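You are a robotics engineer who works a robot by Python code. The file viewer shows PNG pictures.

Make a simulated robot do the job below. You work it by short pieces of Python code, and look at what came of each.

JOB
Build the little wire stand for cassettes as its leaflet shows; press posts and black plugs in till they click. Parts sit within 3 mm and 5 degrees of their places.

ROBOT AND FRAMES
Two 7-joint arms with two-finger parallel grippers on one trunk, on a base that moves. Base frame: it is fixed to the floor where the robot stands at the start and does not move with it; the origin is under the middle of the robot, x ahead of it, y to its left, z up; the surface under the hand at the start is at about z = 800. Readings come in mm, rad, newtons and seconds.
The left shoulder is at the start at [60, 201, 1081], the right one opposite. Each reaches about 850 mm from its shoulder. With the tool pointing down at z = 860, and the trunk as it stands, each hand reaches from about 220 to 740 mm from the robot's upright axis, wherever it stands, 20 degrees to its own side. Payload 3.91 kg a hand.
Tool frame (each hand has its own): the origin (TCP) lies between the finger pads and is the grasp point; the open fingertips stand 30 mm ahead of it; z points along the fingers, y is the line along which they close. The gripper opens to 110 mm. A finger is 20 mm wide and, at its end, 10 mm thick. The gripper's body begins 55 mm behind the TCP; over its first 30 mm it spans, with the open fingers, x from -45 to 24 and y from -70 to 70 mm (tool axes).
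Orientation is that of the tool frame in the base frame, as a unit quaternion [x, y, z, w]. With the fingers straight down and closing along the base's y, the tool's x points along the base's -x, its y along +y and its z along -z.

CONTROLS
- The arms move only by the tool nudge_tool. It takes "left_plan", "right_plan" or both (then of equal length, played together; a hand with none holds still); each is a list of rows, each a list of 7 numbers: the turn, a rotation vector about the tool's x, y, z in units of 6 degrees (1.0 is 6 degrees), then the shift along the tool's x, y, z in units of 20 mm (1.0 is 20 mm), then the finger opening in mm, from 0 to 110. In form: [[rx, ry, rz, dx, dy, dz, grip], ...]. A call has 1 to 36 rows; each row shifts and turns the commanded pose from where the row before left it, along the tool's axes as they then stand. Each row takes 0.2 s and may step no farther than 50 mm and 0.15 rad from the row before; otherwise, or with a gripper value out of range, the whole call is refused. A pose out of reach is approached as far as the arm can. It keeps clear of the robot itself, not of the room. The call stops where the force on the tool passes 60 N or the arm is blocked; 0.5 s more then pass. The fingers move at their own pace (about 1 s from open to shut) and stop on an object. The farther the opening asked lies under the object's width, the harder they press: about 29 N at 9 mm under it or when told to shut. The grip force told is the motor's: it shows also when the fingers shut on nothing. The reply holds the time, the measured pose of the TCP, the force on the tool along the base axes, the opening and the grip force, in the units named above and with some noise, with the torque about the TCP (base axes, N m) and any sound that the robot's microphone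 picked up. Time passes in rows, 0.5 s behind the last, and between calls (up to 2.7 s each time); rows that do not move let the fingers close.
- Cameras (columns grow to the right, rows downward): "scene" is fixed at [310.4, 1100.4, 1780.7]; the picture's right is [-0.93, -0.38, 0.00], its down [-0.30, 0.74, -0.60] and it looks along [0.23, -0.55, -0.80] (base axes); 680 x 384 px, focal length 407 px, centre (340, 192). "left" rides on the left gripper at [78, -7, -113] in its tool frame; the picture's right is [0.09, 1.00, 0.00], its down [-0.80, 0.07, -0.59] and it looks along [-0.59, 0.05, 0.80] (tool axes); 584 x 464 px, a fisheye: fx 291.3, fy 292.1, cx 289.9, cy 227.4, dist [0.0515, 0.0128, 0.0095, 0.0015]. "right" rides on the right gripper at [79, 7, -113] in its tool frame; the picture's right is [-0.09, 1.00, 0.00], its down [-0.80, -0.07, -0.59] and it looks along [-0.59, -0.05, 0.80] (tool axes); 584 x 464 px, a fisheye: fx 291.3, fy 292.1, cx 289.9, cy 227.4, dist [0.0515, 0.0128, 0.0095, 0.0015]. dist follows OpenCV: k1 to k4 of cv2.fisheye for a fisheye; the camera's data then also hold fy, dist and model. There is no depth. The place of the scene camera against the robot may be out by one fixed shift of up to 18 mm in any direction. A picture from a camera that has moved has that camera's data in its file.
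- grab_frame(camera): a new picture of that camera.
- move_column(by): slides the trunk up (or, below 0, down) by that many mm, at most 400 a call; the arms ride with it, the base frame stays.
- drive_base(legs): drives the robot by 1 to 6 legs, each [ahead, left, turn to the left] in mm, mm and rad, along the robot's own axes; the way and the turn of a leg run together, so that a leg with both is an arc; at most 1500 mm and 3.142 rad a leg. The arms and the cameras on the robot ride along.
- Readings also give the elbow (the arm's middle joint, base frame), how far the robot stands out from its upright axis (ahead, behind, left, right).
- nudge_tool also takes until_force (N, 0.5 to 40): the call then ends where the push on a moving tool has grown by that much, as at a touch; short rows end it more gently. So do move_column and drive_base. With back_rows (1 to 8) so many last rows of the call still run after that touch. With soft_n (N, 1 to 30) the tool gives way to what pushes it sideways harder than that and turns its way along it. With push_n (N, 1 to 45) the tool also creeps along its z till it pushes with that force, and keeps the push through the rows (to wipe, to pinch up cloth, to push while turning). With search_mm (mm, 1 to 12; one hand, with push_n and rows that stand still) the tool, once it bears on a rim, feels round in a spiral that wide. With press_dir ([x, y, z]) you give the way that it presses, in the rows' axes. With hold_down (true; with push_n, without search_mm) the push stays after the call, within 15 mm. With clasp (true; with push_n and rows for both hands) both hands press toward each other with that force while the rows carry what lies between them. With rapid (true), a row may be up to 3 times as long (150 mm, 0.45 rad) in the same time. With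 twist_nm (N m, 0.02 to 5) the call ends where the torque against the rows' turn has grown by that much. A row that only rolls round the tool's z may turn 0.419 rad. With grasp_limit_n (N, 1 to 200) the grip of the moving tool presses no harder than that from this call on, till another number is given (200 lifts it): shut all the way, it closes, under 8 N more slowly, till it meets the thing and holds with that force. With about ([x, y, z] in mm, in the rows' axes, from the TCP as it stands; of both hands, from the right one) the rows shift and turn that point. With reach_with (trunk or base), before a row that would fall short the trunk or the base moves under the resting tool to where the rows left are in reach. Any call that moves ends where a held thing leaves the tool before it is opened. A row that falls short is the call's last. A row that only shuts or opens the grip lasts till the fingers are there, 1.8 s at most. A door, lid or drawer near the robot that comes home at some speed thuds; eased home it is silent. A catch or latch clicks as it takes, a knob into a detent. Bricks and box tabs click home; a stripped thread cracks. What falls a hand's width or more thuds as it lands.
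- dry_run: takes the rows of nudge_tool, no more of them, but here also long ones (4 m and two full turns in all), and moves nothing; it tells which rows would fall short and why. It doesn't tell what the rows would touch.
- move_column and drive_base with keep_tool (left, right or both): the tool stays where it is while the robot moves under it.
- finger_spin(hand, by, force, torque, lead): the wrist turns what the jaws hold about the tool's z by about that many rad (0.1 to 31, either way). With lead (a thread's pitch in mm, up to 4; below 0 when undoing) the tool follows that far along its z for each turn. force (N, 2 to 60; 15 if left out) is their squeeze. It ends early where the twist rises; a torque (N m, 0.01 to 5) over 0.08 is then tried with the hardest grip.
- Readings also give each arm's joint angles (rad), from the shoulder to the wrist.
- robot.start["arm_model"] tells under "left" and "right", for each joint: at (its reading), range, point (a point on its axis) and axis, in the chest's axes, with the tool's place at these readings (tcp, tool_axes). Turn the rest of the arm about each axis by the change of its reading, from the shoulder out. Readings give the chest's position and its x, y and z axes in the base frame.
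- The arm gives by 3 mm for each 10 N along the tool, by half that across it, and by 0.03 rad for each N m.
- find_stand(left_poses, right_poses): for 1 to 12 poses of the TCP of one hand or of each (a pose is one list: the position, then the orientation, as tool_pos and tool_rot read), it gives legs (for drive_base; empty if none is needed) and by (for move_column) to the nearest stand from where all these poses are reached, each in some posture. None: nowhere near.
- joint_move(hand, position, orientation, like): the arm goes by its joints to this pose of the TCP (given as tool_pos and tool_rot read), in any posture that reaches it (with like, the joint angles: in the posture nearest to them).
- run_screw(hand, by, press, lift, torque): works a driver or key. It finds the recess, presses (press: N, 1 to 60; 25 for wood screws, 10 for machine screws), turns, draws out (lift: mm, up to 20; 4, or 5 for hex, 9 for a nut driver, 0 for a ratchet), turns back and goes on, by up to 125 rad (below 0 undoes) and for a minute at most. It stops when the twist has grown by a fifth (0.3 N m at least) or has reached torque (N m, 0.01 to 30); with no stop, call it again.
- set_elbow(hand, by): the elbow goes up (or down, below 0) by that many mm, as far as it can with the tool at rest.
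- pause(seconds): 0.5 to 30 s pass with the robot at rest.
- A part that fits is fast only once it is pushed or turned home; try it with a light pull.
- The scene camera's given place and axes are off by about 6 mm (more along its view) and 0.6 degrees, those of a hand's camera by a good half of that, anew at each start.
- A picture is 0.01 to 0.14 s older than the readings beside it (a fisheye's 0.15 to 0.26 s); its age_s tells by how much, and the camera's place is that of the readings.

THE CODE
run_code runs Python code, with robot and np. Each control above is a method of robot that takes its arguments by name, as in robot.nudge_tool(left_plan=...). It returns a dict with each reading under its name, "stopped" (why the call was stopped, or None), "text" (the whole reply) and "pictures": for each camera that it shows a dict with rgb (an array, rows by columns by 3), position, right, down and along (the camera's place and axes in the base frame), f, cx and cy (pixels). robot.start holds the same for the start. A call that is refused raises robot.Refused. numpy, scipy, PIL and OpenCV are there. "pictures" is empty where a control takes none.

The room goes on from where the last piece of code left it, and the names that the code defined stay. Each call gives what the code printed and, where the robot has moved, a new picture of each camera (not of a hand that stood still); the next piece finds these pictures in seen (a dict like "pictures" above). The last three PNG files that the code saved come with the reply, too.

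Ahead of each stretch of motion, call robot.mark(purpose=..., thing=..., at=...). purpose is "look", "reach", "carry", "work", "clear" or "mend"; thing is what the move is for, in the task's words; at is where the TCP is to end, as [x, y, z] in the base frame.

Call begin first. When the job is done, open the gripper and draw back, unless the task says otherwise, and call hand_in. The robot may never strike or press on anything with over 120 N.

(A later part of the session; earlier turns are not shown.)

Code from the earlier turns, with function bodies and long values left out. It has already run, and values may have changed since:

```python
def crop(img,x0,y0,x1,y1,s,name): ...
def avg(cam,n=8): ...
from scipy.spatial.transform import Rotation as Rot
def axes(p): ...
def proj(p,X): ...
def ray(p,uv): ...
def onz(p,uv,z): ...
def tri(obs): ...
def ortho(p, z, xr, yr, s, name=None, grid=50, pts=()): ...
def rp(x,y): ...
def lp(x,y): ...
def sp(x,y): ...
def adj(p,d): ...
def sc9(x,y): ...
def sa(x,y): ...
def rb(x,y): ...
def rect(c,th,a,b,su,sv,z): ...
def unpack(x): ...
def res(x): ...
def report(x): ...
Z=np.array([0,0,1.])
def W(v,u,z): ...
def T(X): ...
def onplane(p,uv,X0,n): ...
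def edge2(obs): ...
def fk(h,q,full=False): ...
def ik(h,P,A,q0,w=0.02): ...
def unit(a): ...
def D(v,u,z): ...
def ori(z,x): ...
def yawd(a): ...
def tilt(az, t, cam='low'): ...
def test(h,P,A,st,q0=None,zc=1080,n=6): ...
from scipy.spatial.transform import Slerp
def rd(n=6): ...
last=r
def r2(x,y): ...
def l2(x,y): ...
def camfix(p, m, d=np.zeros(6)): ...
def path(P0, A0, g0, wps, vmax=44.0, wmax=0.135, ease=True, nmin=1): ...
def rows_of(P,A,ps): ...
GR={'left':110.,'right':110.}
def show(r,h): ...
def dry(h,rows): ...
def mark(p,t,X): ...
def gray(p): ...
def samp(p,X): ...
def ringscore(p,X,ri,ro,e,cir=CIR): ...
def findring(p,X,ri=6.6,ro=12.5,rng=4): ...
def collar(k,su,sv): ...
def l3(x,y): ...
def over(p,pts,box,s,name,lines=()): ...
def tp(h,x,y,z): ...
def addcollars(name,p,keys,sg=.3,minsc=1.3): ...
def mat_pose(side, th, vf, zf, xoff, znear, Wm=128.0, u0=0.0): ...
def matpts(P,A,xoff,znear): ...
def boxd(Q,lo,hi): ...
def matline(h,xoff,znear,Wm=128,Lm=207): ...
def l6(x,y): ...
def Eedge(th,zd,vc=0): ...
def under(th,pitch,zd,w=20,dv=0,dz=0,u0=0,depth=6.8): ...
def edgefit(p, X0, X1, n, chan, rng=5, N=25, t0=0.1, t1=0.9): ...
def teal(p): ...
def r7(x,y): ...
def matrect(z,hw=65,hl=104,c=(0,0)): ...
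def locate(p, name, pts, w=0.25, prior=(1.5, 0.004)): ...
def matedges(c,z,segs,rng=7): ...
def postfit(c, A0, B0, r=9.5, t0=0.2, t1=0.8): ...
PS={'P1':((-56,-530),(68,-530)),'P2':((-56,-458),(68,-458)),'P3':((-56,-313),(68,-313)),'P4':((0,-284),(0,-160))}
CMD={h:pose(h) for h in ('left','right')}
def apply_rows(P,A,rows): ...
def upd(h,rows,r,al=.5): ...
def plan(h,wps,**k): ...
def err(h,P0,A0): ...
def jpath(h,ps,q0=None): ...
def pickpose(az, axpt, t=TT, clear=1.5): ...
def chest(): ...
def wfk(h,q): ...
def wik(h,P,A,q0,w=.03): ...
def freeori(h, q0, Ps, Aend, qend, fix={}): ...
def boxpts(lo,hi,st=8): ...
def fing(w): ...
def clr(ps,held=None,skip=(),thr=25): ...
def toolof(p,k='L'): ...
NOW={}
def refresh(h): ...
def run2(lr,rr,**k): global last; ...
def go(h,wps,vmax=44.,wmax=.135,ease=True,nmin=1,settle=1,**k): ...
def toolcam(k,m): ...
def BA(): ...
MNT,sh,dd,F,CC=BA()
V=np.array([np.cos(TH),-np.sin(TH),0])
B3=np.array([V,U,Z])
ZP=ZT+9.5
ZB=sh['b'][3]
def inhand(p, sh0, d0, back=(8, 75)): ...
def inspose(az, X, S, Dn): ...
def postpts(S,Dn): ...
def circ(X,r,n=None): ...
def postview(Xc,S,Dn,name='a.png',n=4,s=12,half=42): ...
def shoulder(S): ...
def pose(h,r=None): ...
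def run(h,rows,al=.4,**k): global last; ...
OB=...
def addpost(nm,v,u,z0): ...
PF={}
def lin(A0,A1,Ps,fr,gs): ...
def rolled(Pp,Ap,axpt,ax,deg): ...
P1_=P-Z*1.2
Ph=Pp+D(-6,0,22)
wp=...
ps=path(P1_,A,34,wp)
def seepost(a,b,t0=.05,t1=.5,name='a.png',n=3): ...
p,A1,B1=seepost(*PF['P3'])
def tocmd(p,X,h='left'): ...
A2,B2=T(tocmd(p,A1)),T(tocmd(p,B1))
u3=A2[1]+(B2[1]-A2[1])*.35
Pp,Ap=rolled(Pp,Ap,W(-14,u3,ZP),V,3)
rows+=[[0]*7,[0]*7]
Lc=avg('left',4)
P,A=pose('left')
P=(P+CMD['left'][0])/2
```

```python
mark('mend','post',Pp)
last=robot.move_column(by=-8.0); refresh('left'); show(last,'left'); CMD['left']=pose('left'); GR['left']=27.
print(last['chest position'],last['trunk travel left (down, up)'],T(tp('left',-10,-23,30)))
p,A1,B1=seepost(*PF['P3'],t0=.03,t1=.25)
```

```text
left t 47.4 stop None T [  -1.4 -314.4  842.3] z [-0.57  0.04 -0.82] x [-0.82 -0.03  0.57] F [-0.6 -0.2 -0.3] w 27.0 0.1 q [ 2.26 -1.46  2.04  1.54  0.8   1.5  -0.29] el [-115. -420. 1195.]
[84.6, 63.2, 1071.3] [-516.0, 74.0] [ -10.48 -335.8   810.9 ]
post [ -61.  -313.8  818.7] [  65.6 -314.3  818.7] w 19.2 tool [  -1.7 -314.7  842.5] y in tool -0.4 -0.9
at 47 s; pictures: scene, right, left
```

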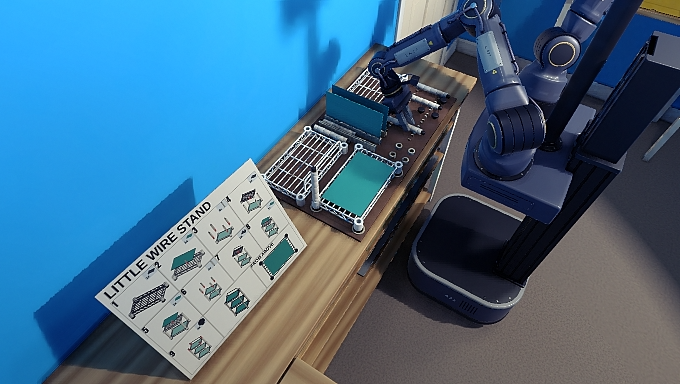

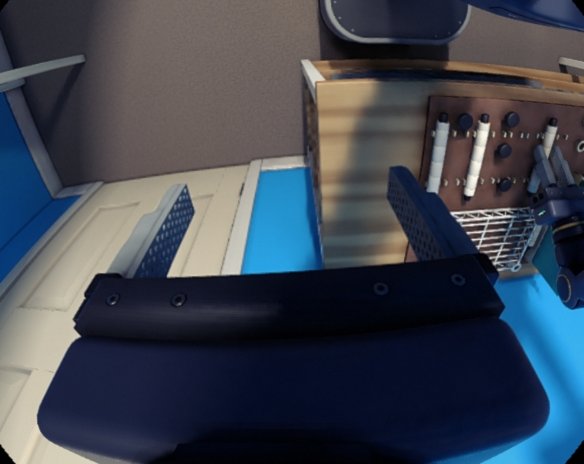

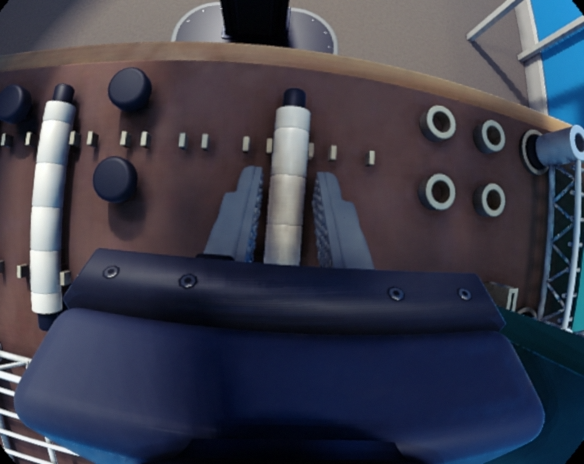

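```python
mark('reach','post',pose('left')[0])
r=run('left',[[0]*7,[0]*7])
Lc=avg('left',4); P,A=pose('left'); P=(P+CMD['left'][0])/2
S0t,Dt=inhand(Lc,A.T@(W(-60.5,-313.9,ZP)-P),A.T@-V,back=(4,28))
print(robot.dry_run(left_plan=[[0,0,0,0,0,-.5,0]]))
def carrywp(az,Xc,via,fr,gap=8):
    P,A=CMD['left']; Pi,Ai=inspose(az,Xc+Z*(14+gap),S0t,Dt)
    return [(P+D(-2,0,16),A,0)]+lin(A,Ai,via+[Pi+Z*14],fr+[1],[0]*(len(via)+1))+[(Pi,Ai,0)]
P,A=CMD['left']
for az in (-70,-50,-30,0,20):
    wp=carrywp(az,collar('b',1,-1),[W(-55,-313,900),W(-75,-220,950),W(-85,-40,965)],[.08,.35,.75])
    ps=path(P,A,0,wp); clr(ps,postpts(S0t,Dt),thr=15); rows=rows_of(P,A,ps)
    Pp2,Ap2=pickpose(180,(-14,-457.9)); Pi,Ai=wp[-1][:2]
    ps2=path(Pi,Ai,0,lin(Ai,Ap2,[Pi-yawd(az)*30+Z*60,W(-60,-100,1020),W(-30,-400,930),Pp2],[0,.5,.95,1],[0]*4),vmax=60,wmax=.2)
    print(az); dry('left',rows); dry('left',(rows_of(P,A,path(P,A,0,wp,vmax=60,wmax=.2)+ps2)))
```

```text
left t 48.3 stop None T [  -0.7 -314.4  841.7] z [-0.58  0.04 -0.82] x [-0.82 -0.03  0.57] F [-0.1  0.1 -0.1] w 17.7 29.2 q [ 2.26 -1.46  2.04  1.54  0.8   1.5  -0.29] el [-114. -419. 1198.]
  > left joints allow a turn about the tool's z of: [2.618, -3.142]
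shoulder [34.7  0.1 52.8] dir [ 0.82 -0.    0.58] shift -0.8 width 19.1 n 13
{'stopped': None, 'text': 'every row is in reach', 'every row is in reach': '', 'pictures': {}}
clear 18 {('body', 'M1'): (6.9, 0), ('held', 'base'): (7.7, 17)}
-70
dry 18 left hand would fall short: row 10, 11, 12, 13, 14, 15, 16, 17, 18 (row 10: joint 1 at its end (1 is at the shoulder); short by 6.0 mm and 0.035 rad; another posture of the arm reaches the last pose; with reach_with the robot looks for a place from which the rows are in reach)
dry 28 left hand would fall short: row 8, 9, 10, 11, 12, 13, 14, 15 (row 8: joint 1 at its end (1 is at the shoulder); short by 49.0 mm and 0.192 rad; another posture of the arm reaches the last pose; with reach_with the robot looks for a place from which the rows are in reach)
clear 17 {('body', 'M1'): (6.7, 0), ('held', 'base'): (7.7, 16)}
-50
dry 17 every row is in reach
dry 27 every row is in reach
clear 16 {('body', 'M1'): (6.6, 0), ('held', 'base'): (7.7, 15)}
-30
dry 16 every row is in reach
dry 27 every row is in reach
clear 15 {('body', 'M1'): (6.3, 0), ('held', 'base'): (7.7, 14)}
0
dry 15 every row is in reach
dry 25 every row is in reach
clear 15 {('body', 'M1'): (6.2, 0), ('held', 'base'): (7.7, 14)}
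20
dry 15 every row is in reach
dry 25 every row is in reach
at 48 s; pictures: scene, left
```

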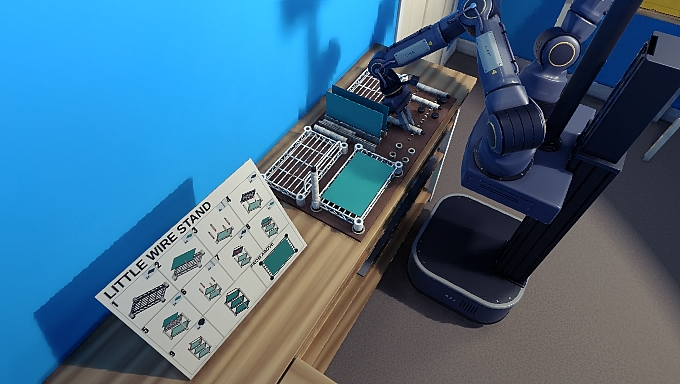

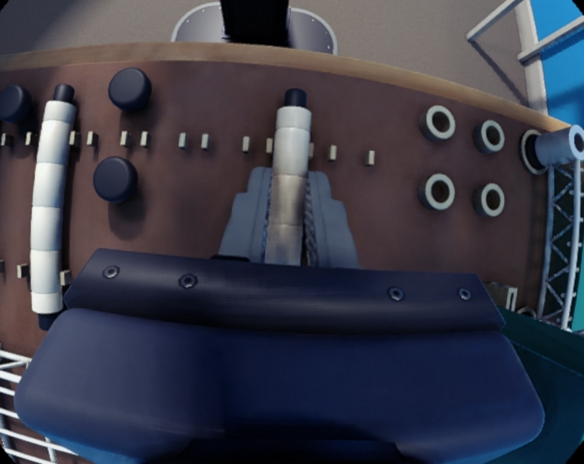

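```python
def ok(h,rows):
    t=robot.dry_run(**{h+'_plan':rows})['text']
    if t!='every row is in reach': raise RuntimeError(t)
def go(h,wps,vmax=44.,wmax=.135,ease=True,nmin=1,settle=1,tail=(),**k):
    rows=plan(h,wps,vmax=vmax,wmax=wmax,ease=ease,nmin=nmin); rows+=[[0]*6+[rows[-1][6]]]*settle+list(tail); ok(h,rows)
    r=run(h,rows,**k); err(h,*wps[-1][:2]); return r
AZ=-30; Xc=collar('b',1,-1)
wp=carrywp(AZ,Xc,[W(-55,-313,900),W(-75,-220,950),W(-85,-40,965)],[.08,.35,.75])
mark('carry','post',wp[-1][0]-Z*22)
go('left',wp)
def aimpost(Xc):
    p,c=postview(Xc,S0t,Dt); P,A=toolof(p)
    S,Dn=inhand(p,S0t,Dt,back=(4,28))
    Xn,uv,sc_=findring(c,Xc,6.6,12.75); d=Xn-(P+A@S)
    print('collar seen',T(Xn).round(1),round(sc_,2),'collar - post',(B3@d).round(1)); return Xn,d
Xn,d=aimpost(Xc)
```

```text
left t 52.6 stop None T [-89.8 130.6 931. ] z [ 0.71 -0.41 -0.57] x [-0.49  0.29 -0.82] F [ 0.1 -0.2 -0.6] w 17.7 29.3 q [ 1.93  0.58  0.82  1.76  0.52  0.94 -2.21] el [-392.   71. 1276.]
  > left joints allow a turn about the tool's z of: [2.094, -5.585]
  err [ 0.4 -0.8  0. ] [ 0.05 -0.21 -0.19]
shoulder [-69.3 119.1 872.3] tip [-69.2 119.1 858.3] axis [ 0.01 -0.   -1.  ]
shoulder [34.6  0.3 52.8] dir [0.82 0.01 0.58] shift -0.1 width 19.2 n 14
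collar seen [-67.8 119.1 850.2] 1.33 collar - post [  1.4  -0.2 -22.2]
at 53 s; pictures: scene, left, a.png
```

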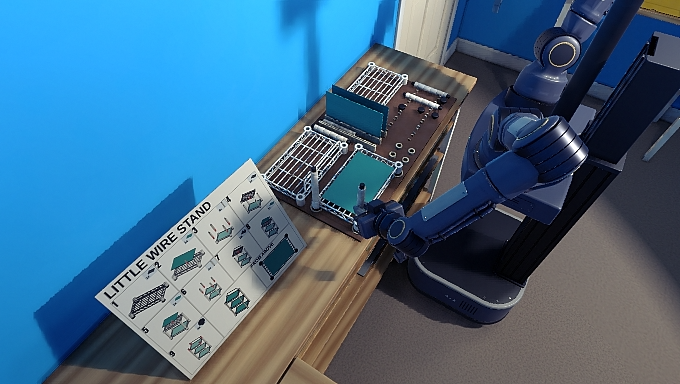

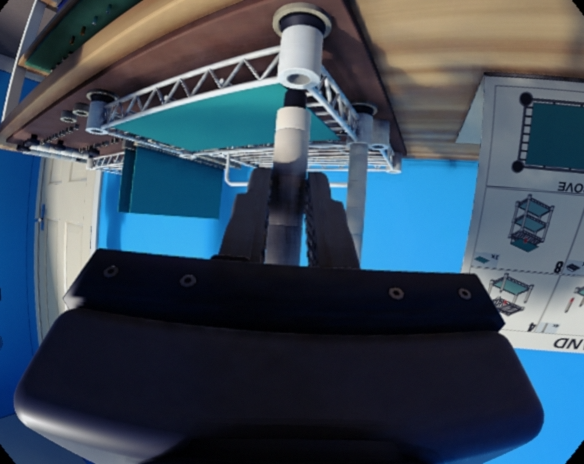

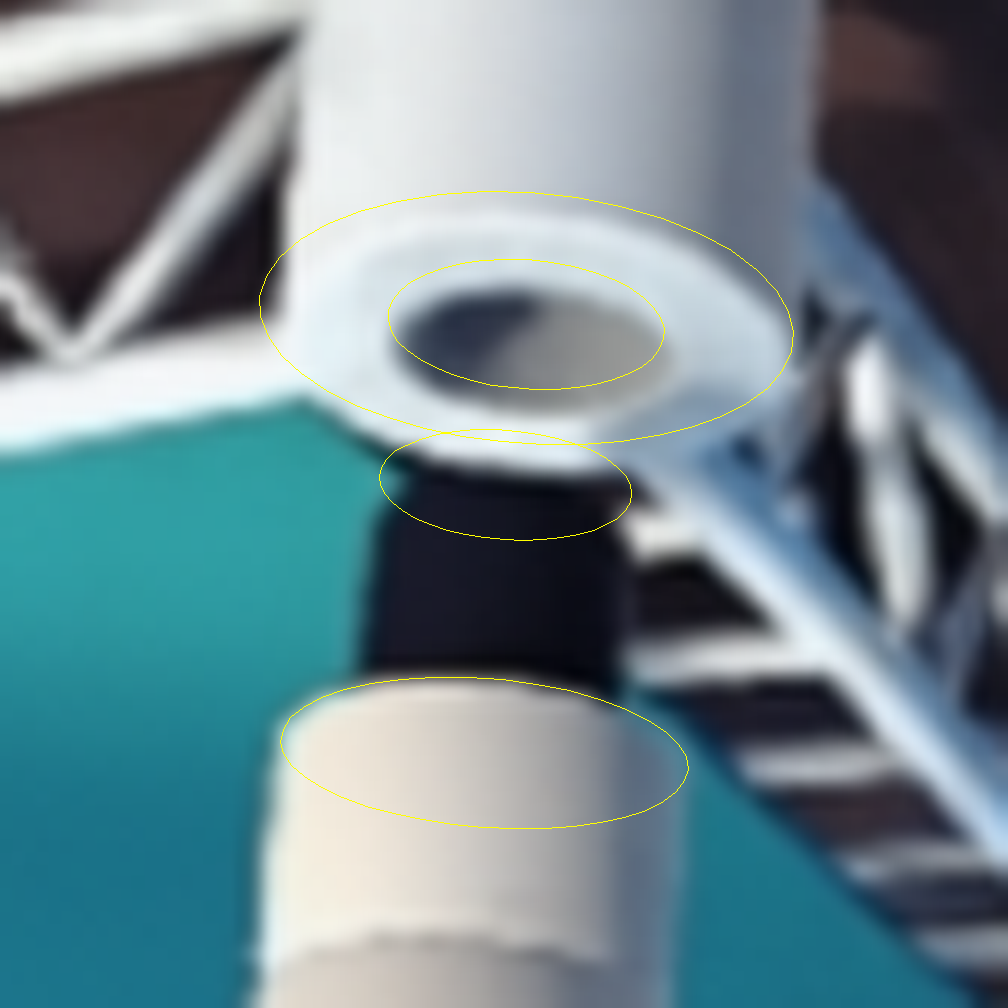

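```python
def insert(Xc,az,corr,zs=(17,14,10,6,3,1,-1,-3,-5),fmax=14):
    P,A=CMD['left']; Xs=P+A@S0t; X=Xs+corr; X[2]=Xc[2]
    mark('work','post',inspose(az,X,S0t,Dt)[0])
    ps=[inspose(az,X+Z*z,S0t,Dt)+(0,) for z in zs]; Pl,Al,_=ps[-1]
    ps+=[(Pl+Z*1.5,Al,0)]*3
    rows=rows_of(P,A,ps); ok('left',rows)
    r=run('left',rows,until_force=fmax,back_rows=3); print('shoulder - collar',shoulder(S0t)-T(Xc)); return r
h_=yawd(AZ); y_=np.cross(Z,h_)
r=insert(Xc+Z*1.2,AZ,.6*y_-.5*h_)
Le,c=postview(Xc+Z*1.2,S0t,Dt,s=8)
```

```text
left t 55.2 stop None T [-90.9 133.  908.5] z [ 0.71 -0.41 -0.57] x [-0.5   0.29 -0.82] F [-0.2  2.6  8. ] w 17.7 29.0 q [ 1.91  0.64  0.79  1.75  0.49  0.9  -2.23] el [-393.   82. 1262.]
  > left joints allow a turn about the tool's z of: [1.92, -5.585]
  > heard: snap
shoulder - collar [-0.53  1.45 -1.59]
shoulder [-70.9 121.9 850.3] tip [-70.9 121.9 836.3] axis [ 0. -0. -1.]
at 55 s; pictures: scene, left, a.png
```

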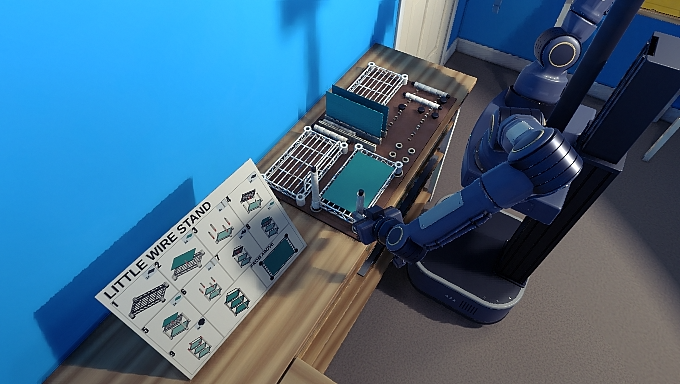

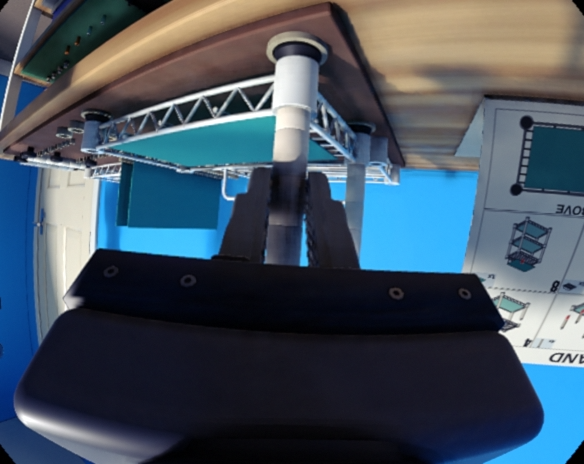

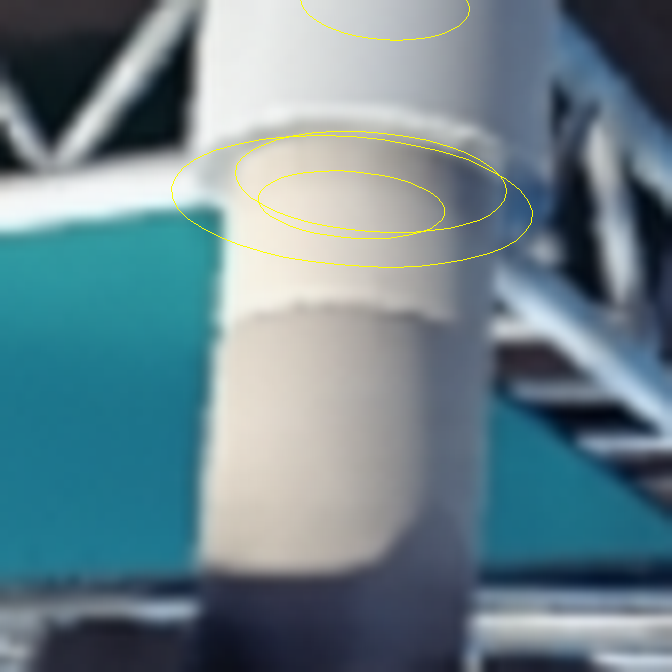

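```python
P,A=CMD['left']
r=run('left',rows_of(P,A,[(P+Z*3.8,A,0)]*3),al=0); CMD['left']=pose('left')
Fz=r['left_wrist_force'][2]; print(shoulder(S0t)-T(Xc))
addpost('NL',-70,120,ZB)
def nextpick(az,Pp,Ap,via,fr,hov=D(-4,0,22),w=27,relax=.8):
    P,A=CMD['left']; P1_=P-Z*relax; Ph=Pp+hov
    wp=[(P1_-yawd(az)*28+Z*5,A,34)]+lin(A,Ap,via+[Ph],fr+[1],[30]+[w]*len(via))
    ps=path(P1_,A,34,wp); clr(ps+[(Pp,Ap,w)],thr=20)
    rows=rows_of(P,A,[(P1_,A,0),(P1_,A,34)]+ps+[(Ph,Ap,w)]); ok('left',rows+rows_of(Ph,Ap,[(Pp+D(3,0,-3),Ap,w)])); return rows,Ph
Pp,Ap=pickpose(180,(-14,-457.9),clear=1.8)
rows,Ph=nextpick(AZ,Pp,Ap,[W(-125,60,965),W(-90,-130,975),W(-50,-330,960),W(-15,-445,905)],[.15,.45,.78,.96])
if Fz<-1.5:
    mark('clear','post',CMD['left'][0]); run('left',rows[:2],al=0)
    mark('reach','post',Pp); run('left',rows[2:]); err('left',Ph,Ap)
    p,A1,B1=seepost(*PF['P2'],t0=.03,t1=.35)
```

```text
left t 55.9 stop None T [-89.8 132.7 908.9] z [ 0.71 -0.41 -0.58] x [-0.5   0.29 -0.82] F [-0.2  2.3 -1.6] w 17.7 28.9 q [ 1.91  0.64  0.79  1.75  0.49  0.9  -2.23] el [-393.   82. 1262.]
  > left joints allow a turn about the tool's z of: [1.92, -5.585]
[ 0.45  1.27 -0.07]
clear 19 {('fing', 'NL'): (4.5, 1), ('fing', 'plug3'): (6.0, 18), ('fing', 'tray'): (1.8, 18)}
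left t 56.8 stop None T [-88.4 131.8 909.6] z [ 0.71 -0.41 -0.57] x [-0.5   0.29 -0.82] F [-0.2  1.2 -0.1] w 33.8 0.1 q [ 1.91  0.64  0.79  1.75  0.49  0.9  -2.23] el [-396.   81. 1261.]
  > left joints allow a turn about the tool's z of: [1.92, -5.585]
left t 61.7 stop None T [  -0.5 -458.1  865.1] z [-0.57  0.   -0.82] x [-0.82  0.    0.57] F [-0.1 -0.5  0.1] w 27.5 0.1 q [ 2.15 -1.46  2.2   1.29  0.87  1.6   0.05] el [-146. -440. 1205.]
  > left joints allow a turn about the tool's z of: [3.142, -2.967]
  err [ 1.6 -0.2  1.8] [-0.04 -0.02 -0.09]
post [ -58.  -457.   818.7] [  68.9 -457.4  818.7] w 18.8 tool [   0.6 -458.9  865.7] y in tool 1.8 1.6
at 62 s; pictures: scene, left
```

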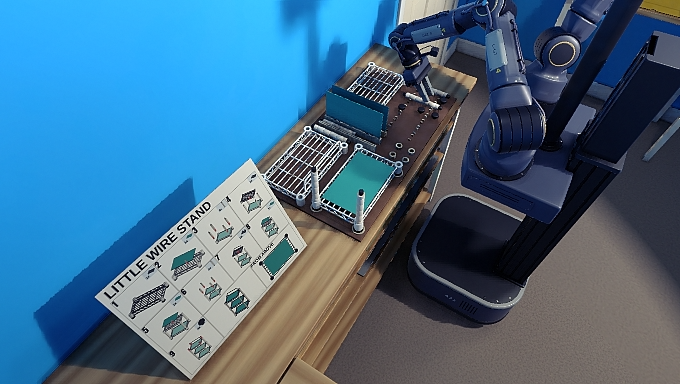

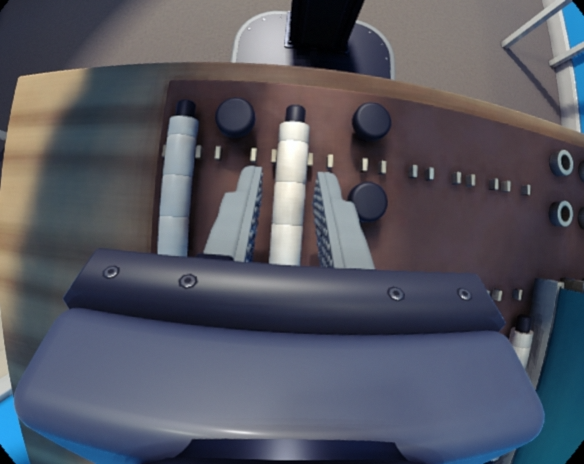

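```python
def grip_post(Pp,Ap,Xs,dn,w=27,back=(4,28)):
    go('left',[(Pp,Ap,w)],vmax=14,settle=0,tail=[[0]*7,[0]*7])
    Lc=avg('left',4); P,A=pose('left'); P=(P+CMD['left'][0])/2
    return inhand(Lc,A.T@(Xs-P),A.T@dn,back=back)
Pp,Ap=pickpose(180,(-14,-457.4),clear=1.8)
S0t,Dt=grip_post(Pp,Ap,W(-59.7,-457.4,ZP),-V)
P,A=CMD['left']
for az in (10,0,-20,-40):
    wp=carrywp(az,collar('b',-1,1),[W(-15,-450,905),W(-45,-330,965),W(-25,-190,985),W(25,-130,965)],[.08,.4,.8,.97])
    ps=path(P,A,0,wp); clr(ps,postpts(S0t,Dt),thr=25); dry('left',rows_of(P,A,ps))
```

```text
left t 63.5 stop None T [   0.9 -457.   843.3] z [-0.57  0.   -0.82] x [-0.82  0.    0.57] F [ 0.4 -0.4  0.5] w 17.5 29.1 q [ 2.21 -1.46  2.3   1.27  0.81  1.53  0.08] el [-130. -430. 1198.]
  > left joints allow a turn about the tool's z of: [3.142, -2.793]
  err [-0.9  0.4  2. ] [-0.04  0.05 -0.16]
shoulder [36.6 -0.2 55. ] dir [0.82 0.   0.57] shift 0.7 width 19.0 n 13
clear 14 {('fing', 'plug3'): (18.6, 0), ('held', 'mid'): (18.6, 0), ('held', 'tray'): (23.8, 0), ('held', 'plug1'): (21.8, 0), ('held', 'base'): (7.7, 13)}
dry 14 every row is in reach
clear 14 {('fing', 'plug3'): (18.5, 0), ('held', 'mid'): (18.6, 0), ('held', 'tray'): (23.7, 0), ('held', 'plug1'): (21.8, 0), ('held', 'base'): (7.7, 13)}
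dry 14 left hand would fall short: row 13, 14 (row 13: joint 1 at its end (1 is at the shoulder); short by 16.0 mm and 0.035 rad; another posture of the arm reaches the last pose; with reach_with the robot looks for a place from which the rows are in reach)
clear 15 {('fing', 'plug3'): (17.9, 0), ('held', 'mid'): (18.3, 0), ('held', 'tray'): (22.6, 0), ('held', 'plug1'): (21.4, 0), ('held', 'base'): (7.7, 14)}
dry 15 left hand would fall short: row 12 (row 12: the arm can't take that pose from this posture; short by 28.0 mm and 0.105 rad; another posture of the arm reaches the last pose; with reach_with the robot looks for a place from which the rows are in reach)
clear 15 {('fing', 'plug3'): (18.6, 0), ('held', 'mid'): (18.6, 0), ('held', 'tray'): (23.8, 0), ('held', 'plug1'): (22.2, 0), ('held', 'base'): (7.7, 14)}
dry 15 left hand would fall short: row 12, 13, 14, 15 (row 12: joint 1 at its end (1 is at the shoulder); short by 6.0 mm and 0.017 rad; another posture of the arm reaches the last pose; with reach_with the robot looks for a place from which the rows are in reach)
at 64 s; pictures: scene, left
```

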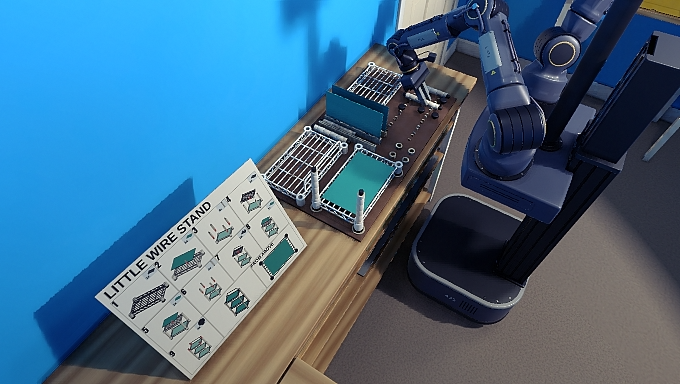

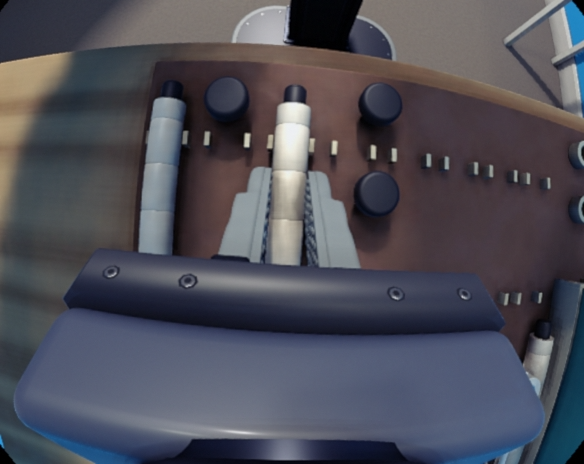

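```python
q0=np.array(last['left_joint angles']); P,A=CMD['left']
Pl=W(-20,-430,960); Al=tilt(180,20,'high'); ql=wik('left',Pl,Al,q0)[0]; print(ql)
for az in (-40,-20,0):
  Pi,Ai=inspose(az,collar('b',-1,1)+Z*90,S0t,Dt)
  for qq in ([.5,.4,0,2.3,.8,.6,-1.],[.3,.5,-.3,2.3,-.5,-.7,0]):
    qe,e,ea=wik('left',Pi,Ai,qq); print(az,qe.round(2),e,ea)
    print([tuple(int(a) for a in T(wfk('left',ql+(qe-ql)*t)[0])) for t in np.linspace(0,1,9)])
```

```text
[ 1.92 -1.15  2.1   1.6   0.72  1.42  0.05]
-40 [ 0.7   0.24  0.12  2.11  1.13  0.69 -2.29] 0.06819674310119525 0.04819017986417062
[(-19, -430, 959), (13, -414, 1050), (31, -380, 1135), (39, -328, 1199), (45, -263, 1230), (54, -198, 1221), (64, -146, 1173), (66, -114, 1096), (51, -104, 1001)]
-40 [ 0.13  0.27 -0.53  2.11 -1.88 -0.83  0.77] 0.09695547241159644 0.05243172385164445
[(-19, -430, 959), (52, -343, 1079), (80, -241, 1211), (77, -132, 1299), (75, -37, 1321), (90, 16, 1282), (110, 14, 1199), (106, -36, 1096), (51, -104, 1001)]
-20 [ 0.39  0.15 -0.09  2.32  1.83  0.46 -2.66] 0.2223375776617636 0.12638114988625013
[(-19, -430, 959), (12, -430, 1052), (29, -409, 1148), (38, -361, 1227), (46, -292, 1268), (60, -219, 1261), (74, -158, 1204), (75, -123, 1109), (47, -111, 1001)]
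-20 [ 0.26  0.15 -0.24  2.32 -1.31 -0.48  0.48] 0.11298458500288053 0.05876819930335557
[(-19, -430, 959), (34, -355, 1056), (58, -268, 1157), (59, -176, 1224), (57, -93, 1241), (63, -38, 1212), (73, -25, 1150), (73, -54, 1074), (47, -111, 1001)]
0 [ 0.56  0.16  0.34  2.45  0.08 -0.46 -0.52] 0.09052943186386053 0.06275222994338127
[(-19, -430, 959), (23, -392, 1032), (50, -341, 1104), (63, -280, 1157), (68, -216, 1177), (71, -162, 1162), (70, -127, 1120), (63, -114, 1062), (46, -119, 1001)]
0 [ 0.    0.15 -0.26  2.45 -0.1  -0.46 -0.31] 0.07035725604727046 0.03867632362077644
[(-19, -430, 959), (24, -389, 1054), (44, -333, 1148), (48, -262, 1211), (51, -190, 1224), (59, -135, 1192), (66, -109, 1131), (62, -107, 1062), (46, -119, 1001)]
at 64 s; pictures: none, as the robot has not moved
```

```python
AZ=-40; Xc=collar('b',-1,1)
Pi,Ai=inspose(AZ,Xc+Z*100,S0t,Dt); qe=wik('left',Pi,Ai,[.7,.24,.12,2.11,1.13,.69,-2.29])[0]
mark('carry','post',inspose(AZ,Xc,S0t,Dt)[0])
go('left',[(P+D(-2,0,18),A,0),(Pl,Al,0)],settle=0)
ql=np.array(last['left_joint angles'])
ps=[wfk('left',ql+(qe-ql)*t)+(0,) for t in np.linspace(0,1,20)]; clr(ps,postpts(S0t,Dt),thr=70)
def jmove(h,P,A,q):
    global last
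    last=robot.joint_move(hand=h,position=[float(a) for a in P],orientation=[float(a) for a in Rot.from_matrix(A).as_quat()],like=[float(a) for a in q]); refresh(h); show(last,h)
    Pm,Am=pose(h); CMD[h]=((P+Pm)/2,Rot.from_matrix([A,Am]).mean().as_matrix()); err(h,P,A)
jmove('left',Pi,Ai,qe)
```

```text
left t 64.8 stop None T [ -19.8 -430.   961.6] z [-0.34  0.   -0.94] x [-0.94 -0.    0.34] F [-0.1  0.4 -1.5] w 17.5 28.8 q [ 1.92 -1.14  2.1   1.59  0.72  1.42  0.05] el [-223. -415. 1303.]
  > left joints allow a turn about the tool's z of: [3.316, -3.142]
  err [ 0.2 -0.   1.6] [0.09 0.19 0.12]
clear 20 {('held', 'M2'): (68.7, 19), ('held', 'rail'): (69.2, 19)}
left t 69.8 stop None T [  51.7 -103.3 1012. ] z [ 0.63 -0.52 -0.58] x [-0.44  0.37 -0.82] F [-0.6 -0.1 -0.4] w 17.5 28.8 q [ 0.73  0.2   0.18  2.11  1.08  0.68 -2.22] el [-279.  -32. 1369.]
  err [-0.2  1.   0.2] [0.11 0.03 0.21]
at 70 s; pictures: scene, left
```

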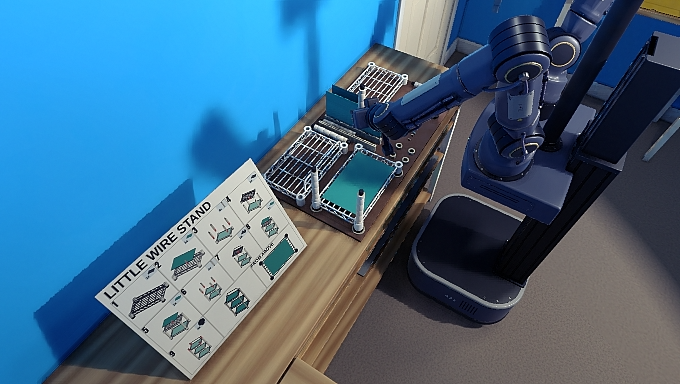

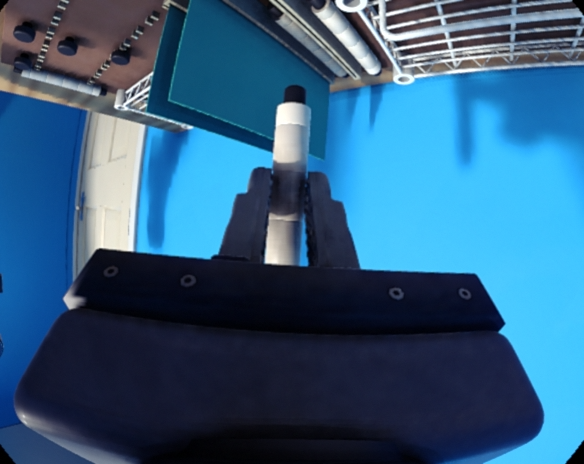

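```python
Xc=collar('b',-1,1)+Z*.8
Pi,Ai=inspose(AZ,Xc+Z*22,S0t,Dt)
clr([(Pi-Z*26,Ai,0)],postpts(S0t,Dt),thr=30)
go('left',[(Pi,Ai,0)],vmax=32)
Xn,d=aimpost(Xc); h_=yawd(AZ); y_=np.cross(Z,h_); print('lateral',d@y_,'along',d@h_)
```

```text
clear 1 {('body', 'base'): (29.1, 0), ('held', 'base'): (0.0, 0), ('held', 'top'): (27.1, 0), ('held', 'tray'): (23.8, 0)}
left t 71.0 stop None T [  51.5 -104.6  932.7] z [ 0.63 -0.52 -0.58] x [-0.44  0.37 -0.82] F [-0.2  0.6 -0.5] w 17.5 29.2 q [ 0.76  0.43  0.14  2.13  1.33  0.62 -2.62] el [-226.    9. 1329.]
  > left joints allow a turn about the tool's z of: [0.349, -5.585]
  err [-0.3 -0.3 -1.9] [0.12 0.08 0.15]
shoulder [  69.5 -120.2  871.7] tip [  69.4 -120.2  857.7] axis [-0.  0. -1.]
shoulder [36.5 -0.2 55. ] dir [ 0.82 -0.    0.57] shift -0.1 width 19.3 n 15
collar seen [  76.1 -124.9  851. ] 0.37 collar - post [  6.6  -4.7 -20.8]
lateral 0.6531638593762139 along 8.114781795503928
at 71 s; pictures: scene, left, a.png
```

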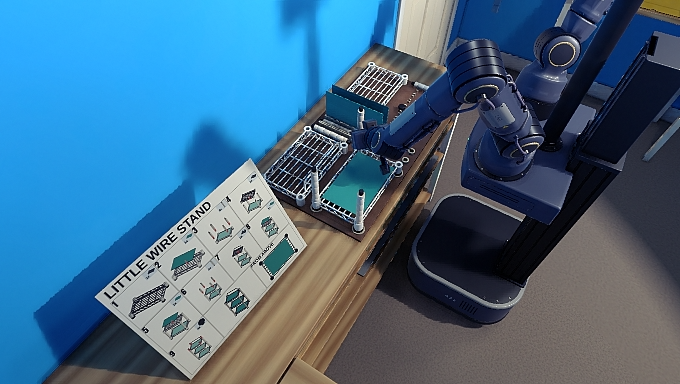

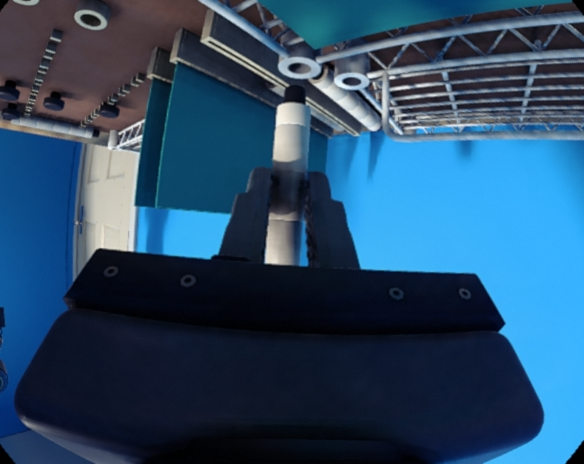

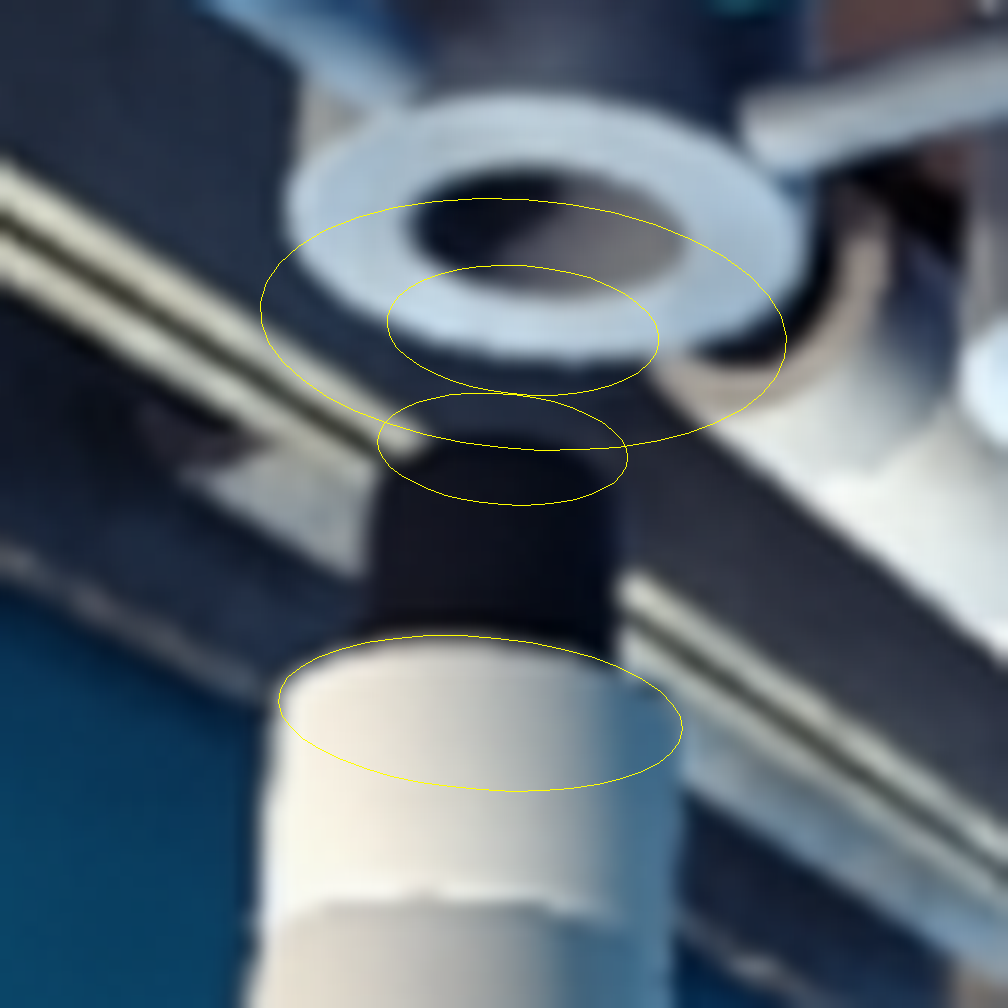

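```python
def wait(h='left',s=.5):
    global last
    last=robot.pause(seconds=s); refresh(h); show(last,h)
    P,A=pose(h); Pc,Ac=CMD[h]; CMD[h]=(Pc+.35*(P-Pc),Rot.from_matrix([Ac,Ac,A]).mean().as_matrix())
print(NOW['left']['age_s'])
wait()
Xn,d=aimpost(Xc); print('lateral',d@y_,'along',d@h_)
```

```text
0.23
left t 71.5 stop None T [  51.5 -104.8  933.1] z [ 0.63 -0.52 -0.58] x [-0.44  0.37 -0.82] F [ 0.1  0.4 -0.4] w 17.5 28.7 q [ 0.76  0.43  0.14  2.13  1.33  0.62 -2.62] el [-226.    9. 1329.]
shoulder [  69.3 -120.6  872.1] tip [  69.3 -120.5  858.1] axis [-0.  0. -1.]
shoulder [36.5 -0.2 55. ] dir [ 0.82 -0.01  0.57] shift -0.1 width 19.3 n 15
collar seen [  68.3 -118.1  851. ] 1.51 collar - post [ -1.1   2.4 -21.2]
lateral 1.1826288822333166 along -2.363656463239765
at 72 s; pictures: scene, a.png
```

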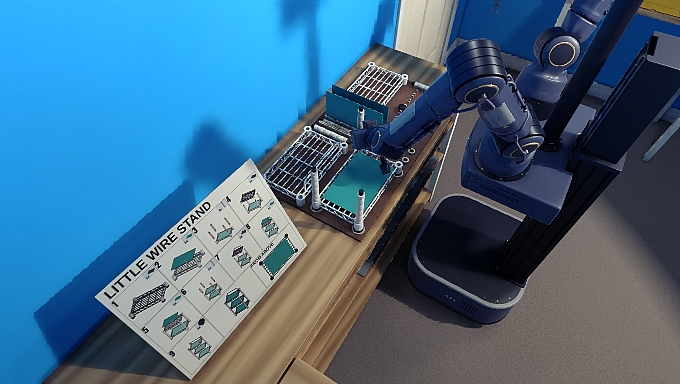

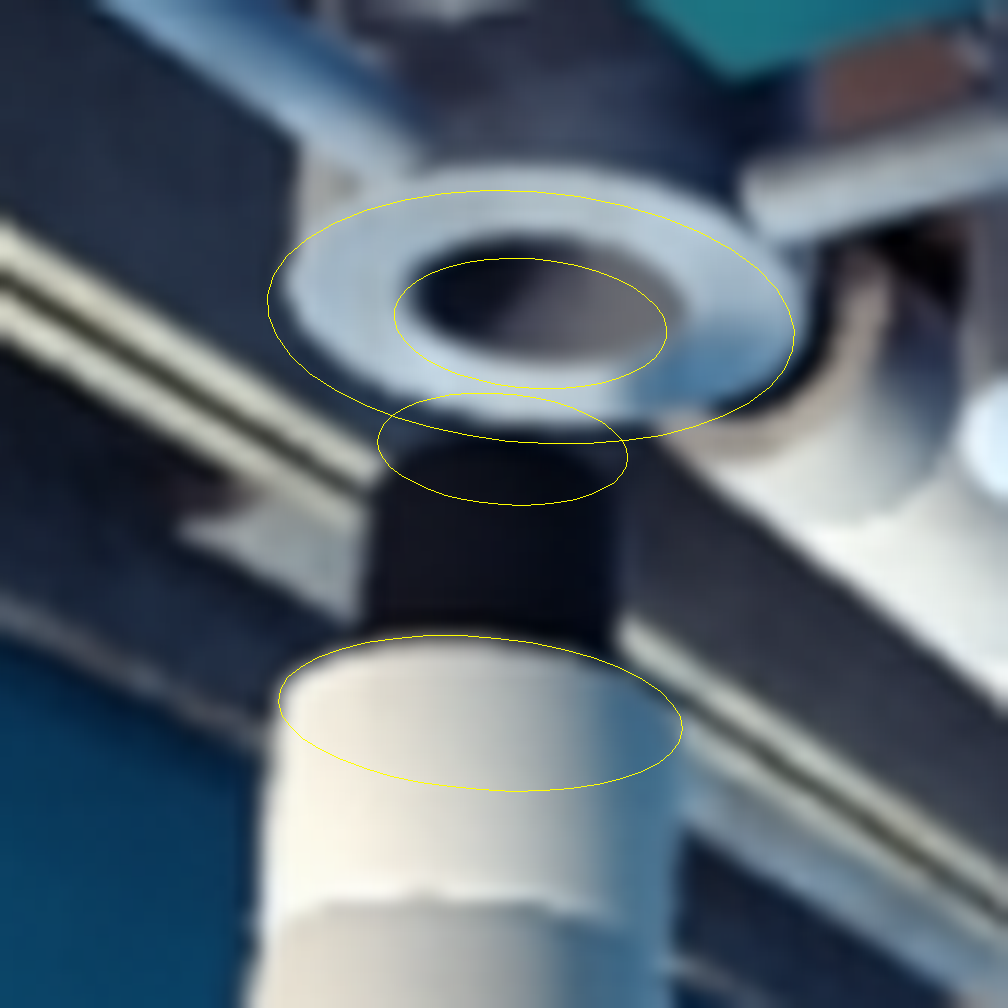

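```python
def insert(Xc,az,corr,zs=(17,14,10,6,2,-1.5,-4,-4),fmax=20,pull=2.2):
    P,A=CMD['left']; Xs=P+A@S0t; X=Xs+corr; X[2]=Xc[2]
    mark('work','post',inspose(az,X,S0t,Dt)[0])
    ps=[inspose(az,X+Z*z,S0t,Dt)+(0,) for z in tuple(zs)+(pull,)*3]
    rows=rows_of(P,A,ps); ok('left',rows)
    r=run('left',rows,al=0,until_force=fmax); print('shoulder - collar',shoulder(S0t)-T(Xc)); return r
def go(h,wps,vmax=44.,wmax=.135,ease=True,nmin=1,settle=2,tail=(),**k):
    rows=plan(h,wps,vmax=vmax,wmax=wmax,ease=ease,nmin=nmin); rows+=[[0]*6+[rows[-1][6]]]*settle+list(tail); ok(h,rows)
    r=run(h,rows,**k); err(h,*wps[-1][:2]); return r
Xc=collar('b',-1,1)
r=insert(Xc,AZ,1.2*y_-.3*h_)
Le,c=postview(Xc,S0t,Dt,s=8)
```

```text
left t 73.9 stop None T [  52.1 -101.7  913.5] z [ 0.62 -0.54 -0.57] x [-0.44  0.36 -0.82] F [-1.1  1.5 -4.1] w 17.5 28.8 q [ 0.78  0.5   0.14  2.11  1.36  0.63 -2.69] el [-212.   21. 1311.]
  > left joints allow a turn about the tool's z of: [0.349, -5.76]
  > heard: snap
shoulder - collar [0.26 1.95 1.83]
shoulder [  70.2 -118.3  852.3] tip [  70.2 -118.4  838.3] axis [ 0.   -0.01 -1.  ]
at 74 s; pictures: scene, left, a.png
```

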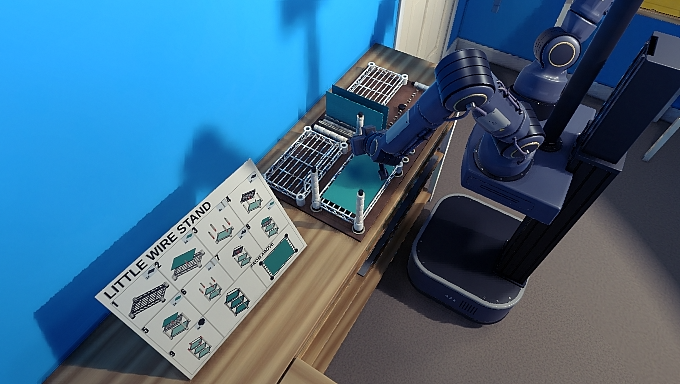

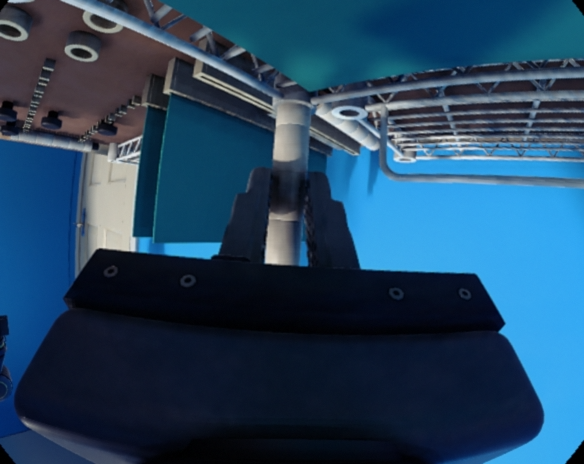

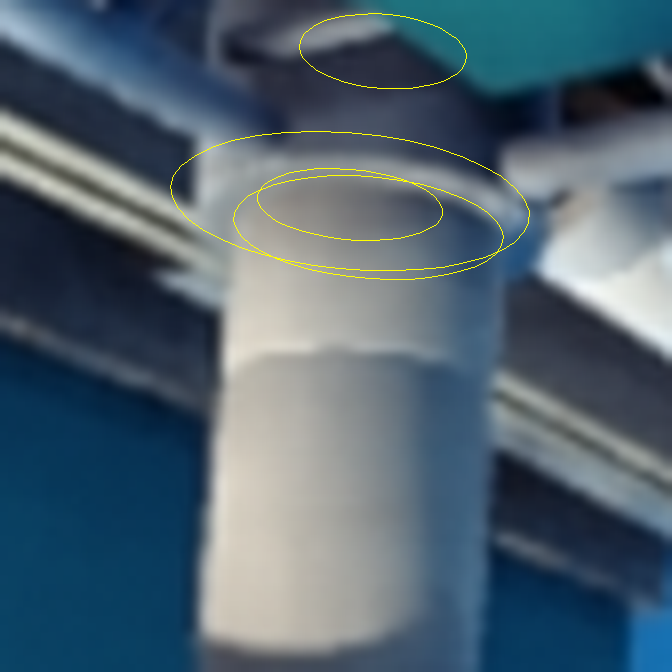

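```python
addpost('FR',70,-120,ZB)
def nextpick(az,Pp,Ap,via,fr,hov=D(-4,0,22),w=27,relax=1.8,back=28):
    P,A=CMD['left']; P1_=P-Z*relax; Ph=Pp+hov
    wp=[(P1_-yawd(az)*back+Z*5,A,34)]+lin(A,Ap,via+[Ph],fr+[1],[30]+[w]*len(via))
    ps=path(P1_,A,34,wp); clr(ps+[(Pp,Ap,w)],thr=22)
    rows=rows_of(P,A,[(P1_,A,0),(P1_,A,34)]+ps+[(Ph,Ap,w)]*2); ok('left',rows+rows_of(Ph,Ap,[(Pp+D(3,0,-3),Ap,w)])); return rows,Ph
Pp,Ap=pickpose(180,(-14,-529.5),clear=1.8)
rows,Ph=nextpick(AZ,Pp,Ap,[W(-15,-110,960),W(-35,-230,975),W(-30,-400,955),W(-12,-515,905)],[.08,.35,.75,.96])
```

```text
clear 17 {('fing', 'FR'): (14.3, 0), ('fing', 'tray'): (1.8, 16)}
at 74 s; pictures: scene
```

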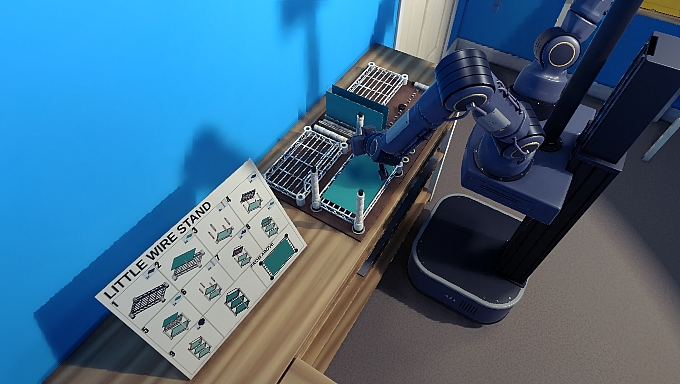

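```python
mark('clear','post',CMD['left'][0]); run('left',rows[:2],al=0)
mark('reach','post',Pp); run('left',rows[2:]); err('left',Ph,Ap)
p,A1,B1=seepost(*PF['P1'],t0=.03,t1=.35)
```

```text
left t 74.8 stop None T [  52.  -103.7  913.8] z [ 0.62 -0.54 -0.57] x [-0.44  0.36 -0.82] F [ 0.5 -0.1  0.3] w 33.4 0.1 q [ 0.78  0.5   0.14  2.11  1.36  0.63 -2.7 ] el [-213.   21. 1313.]
  > left joints allow a turn about the tool's z of: [0.349, -5.76]
left t 79.6 stop None T [  -3.9 -530.2  864.9] z [-0.57 -0.   -0.82] x [-0.82  0.    0.57] F [-0.7  0.4  0.1] w 27.6 0.0 q [-0.59  1.33  0.02  1.08  0.08  1.41  0.68] el [ -59. -332. 1211.]
  > left joints allow a turn about the tool's z of: [4.189, -2.618]
  err [-1.8 -0.7  1.6] [-0.26 -0.06 -0.05]
post [ -59.2 -529.7  818.7] [  64.7 -529.5  818.7] w 19.2 tool [  -3.4 -530.2  865.1] y in tool 0.7 1.0
at 80 s; pictures: scene, left
```

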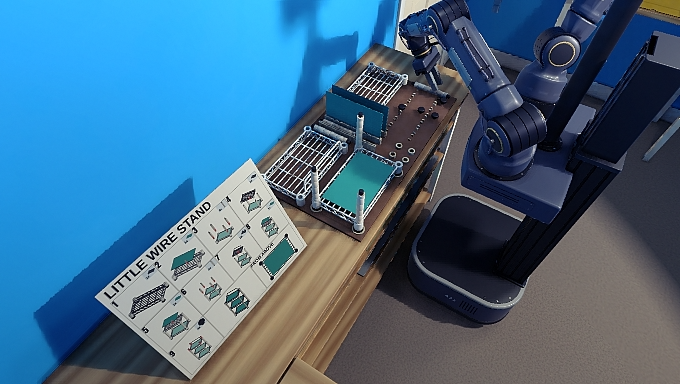

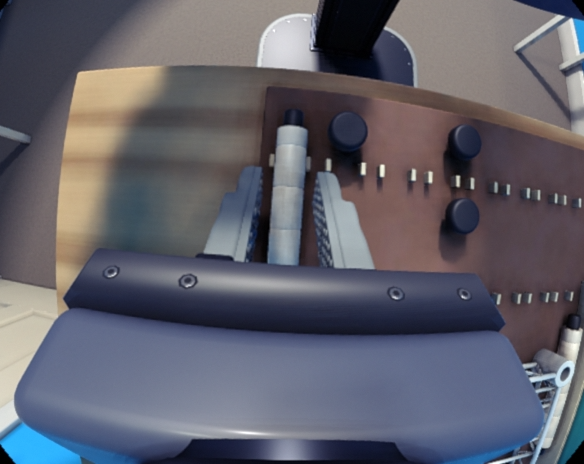

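```python
Pp,Ap=pickpose(180,(-14,-529.4),clear=1.3)
S0t,Dt=grip_post(Pp,Ap,W(-59.8,-529.4,ZP),-V)
P,A=CMD['left']
for az in (-75,-60,-45,-30,60):
    wp=carrywp(az,collar('b',-1,-1),[W(-10,-515,900),W(-40,-380,950),W(-70,-220,970),W(-85,-125,960)],[.06,.35,.72,.95])
    ps=path(P,A,0,wp); print(az); clr(ps,postpts(S0t,Dt),thr=25); dry('left',rows_of(P,A,ps+[(ps[-1][0]-Z*26,ps[-1][1],0)]))
```

```text
left t 81.5 stop None T [   0.5 -529.2  843.4] z [-0.57 -0.   -0.82] x [-0.82  0.    0.57] F [ 0.   0.  -0.1] w 17.5 29.3 q [-0.58  1.38  0.02  1.05  0.07  1.4   0.66] el [ -49. -339. 1192.]
  > left joints allow a turn about the tool's z of: [4.189, -2.618]
  err [-1.   0.2  2.6] [-0.23  0.05 -0.11]
shoulder [36.1 -0.1 54.5] dir [0.82 0.   0.57] shift 0.3 width 19.2 n 12
-75
clear 17 {('held', 'mid'): (17.8, 0), ('held', 'tray'): (23.4, 0), ('held', 'plug1'): (15.3, 0), ('held', 'base'): (7.7, 16)}
dry 18 every row is in reach
-60
clear 16 {('held', 'mid'): (17.8, 0), ('held', 'tray'): (23.4, 0), ('held', 'plug1'): (15.3, 0), ('held', 'base'): (7.7, 15)}
dry 17 every row is in reach
-45
clear 15 {('held', 'mid'): (17.9, 0), ('held', 'tray'): (23.6, 0), ('held', 'plug1'): (15.5, 0), ('held', 'base'): (7.7, 14)}
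dry 16 every row is in reach
-30
clear 15 {('held', 'mid'): (17.7, 0), ('held', 'tray'): (22.8, 0), ('held', 'plug1'): (15.2, 0), ('held', 'base'): (7.7, 14)}
dry 16 every row is in reach
60
clear 16 {('held', 'mid'): (17.8, 0), ('held', 'tray'): (23.3, 0), ('held', 'plug1'): (15.8, 0), ('held', 'base'): (7.7, 15)}
dry 17 every row is in reach
at 82 s; pictures: scene, left
```

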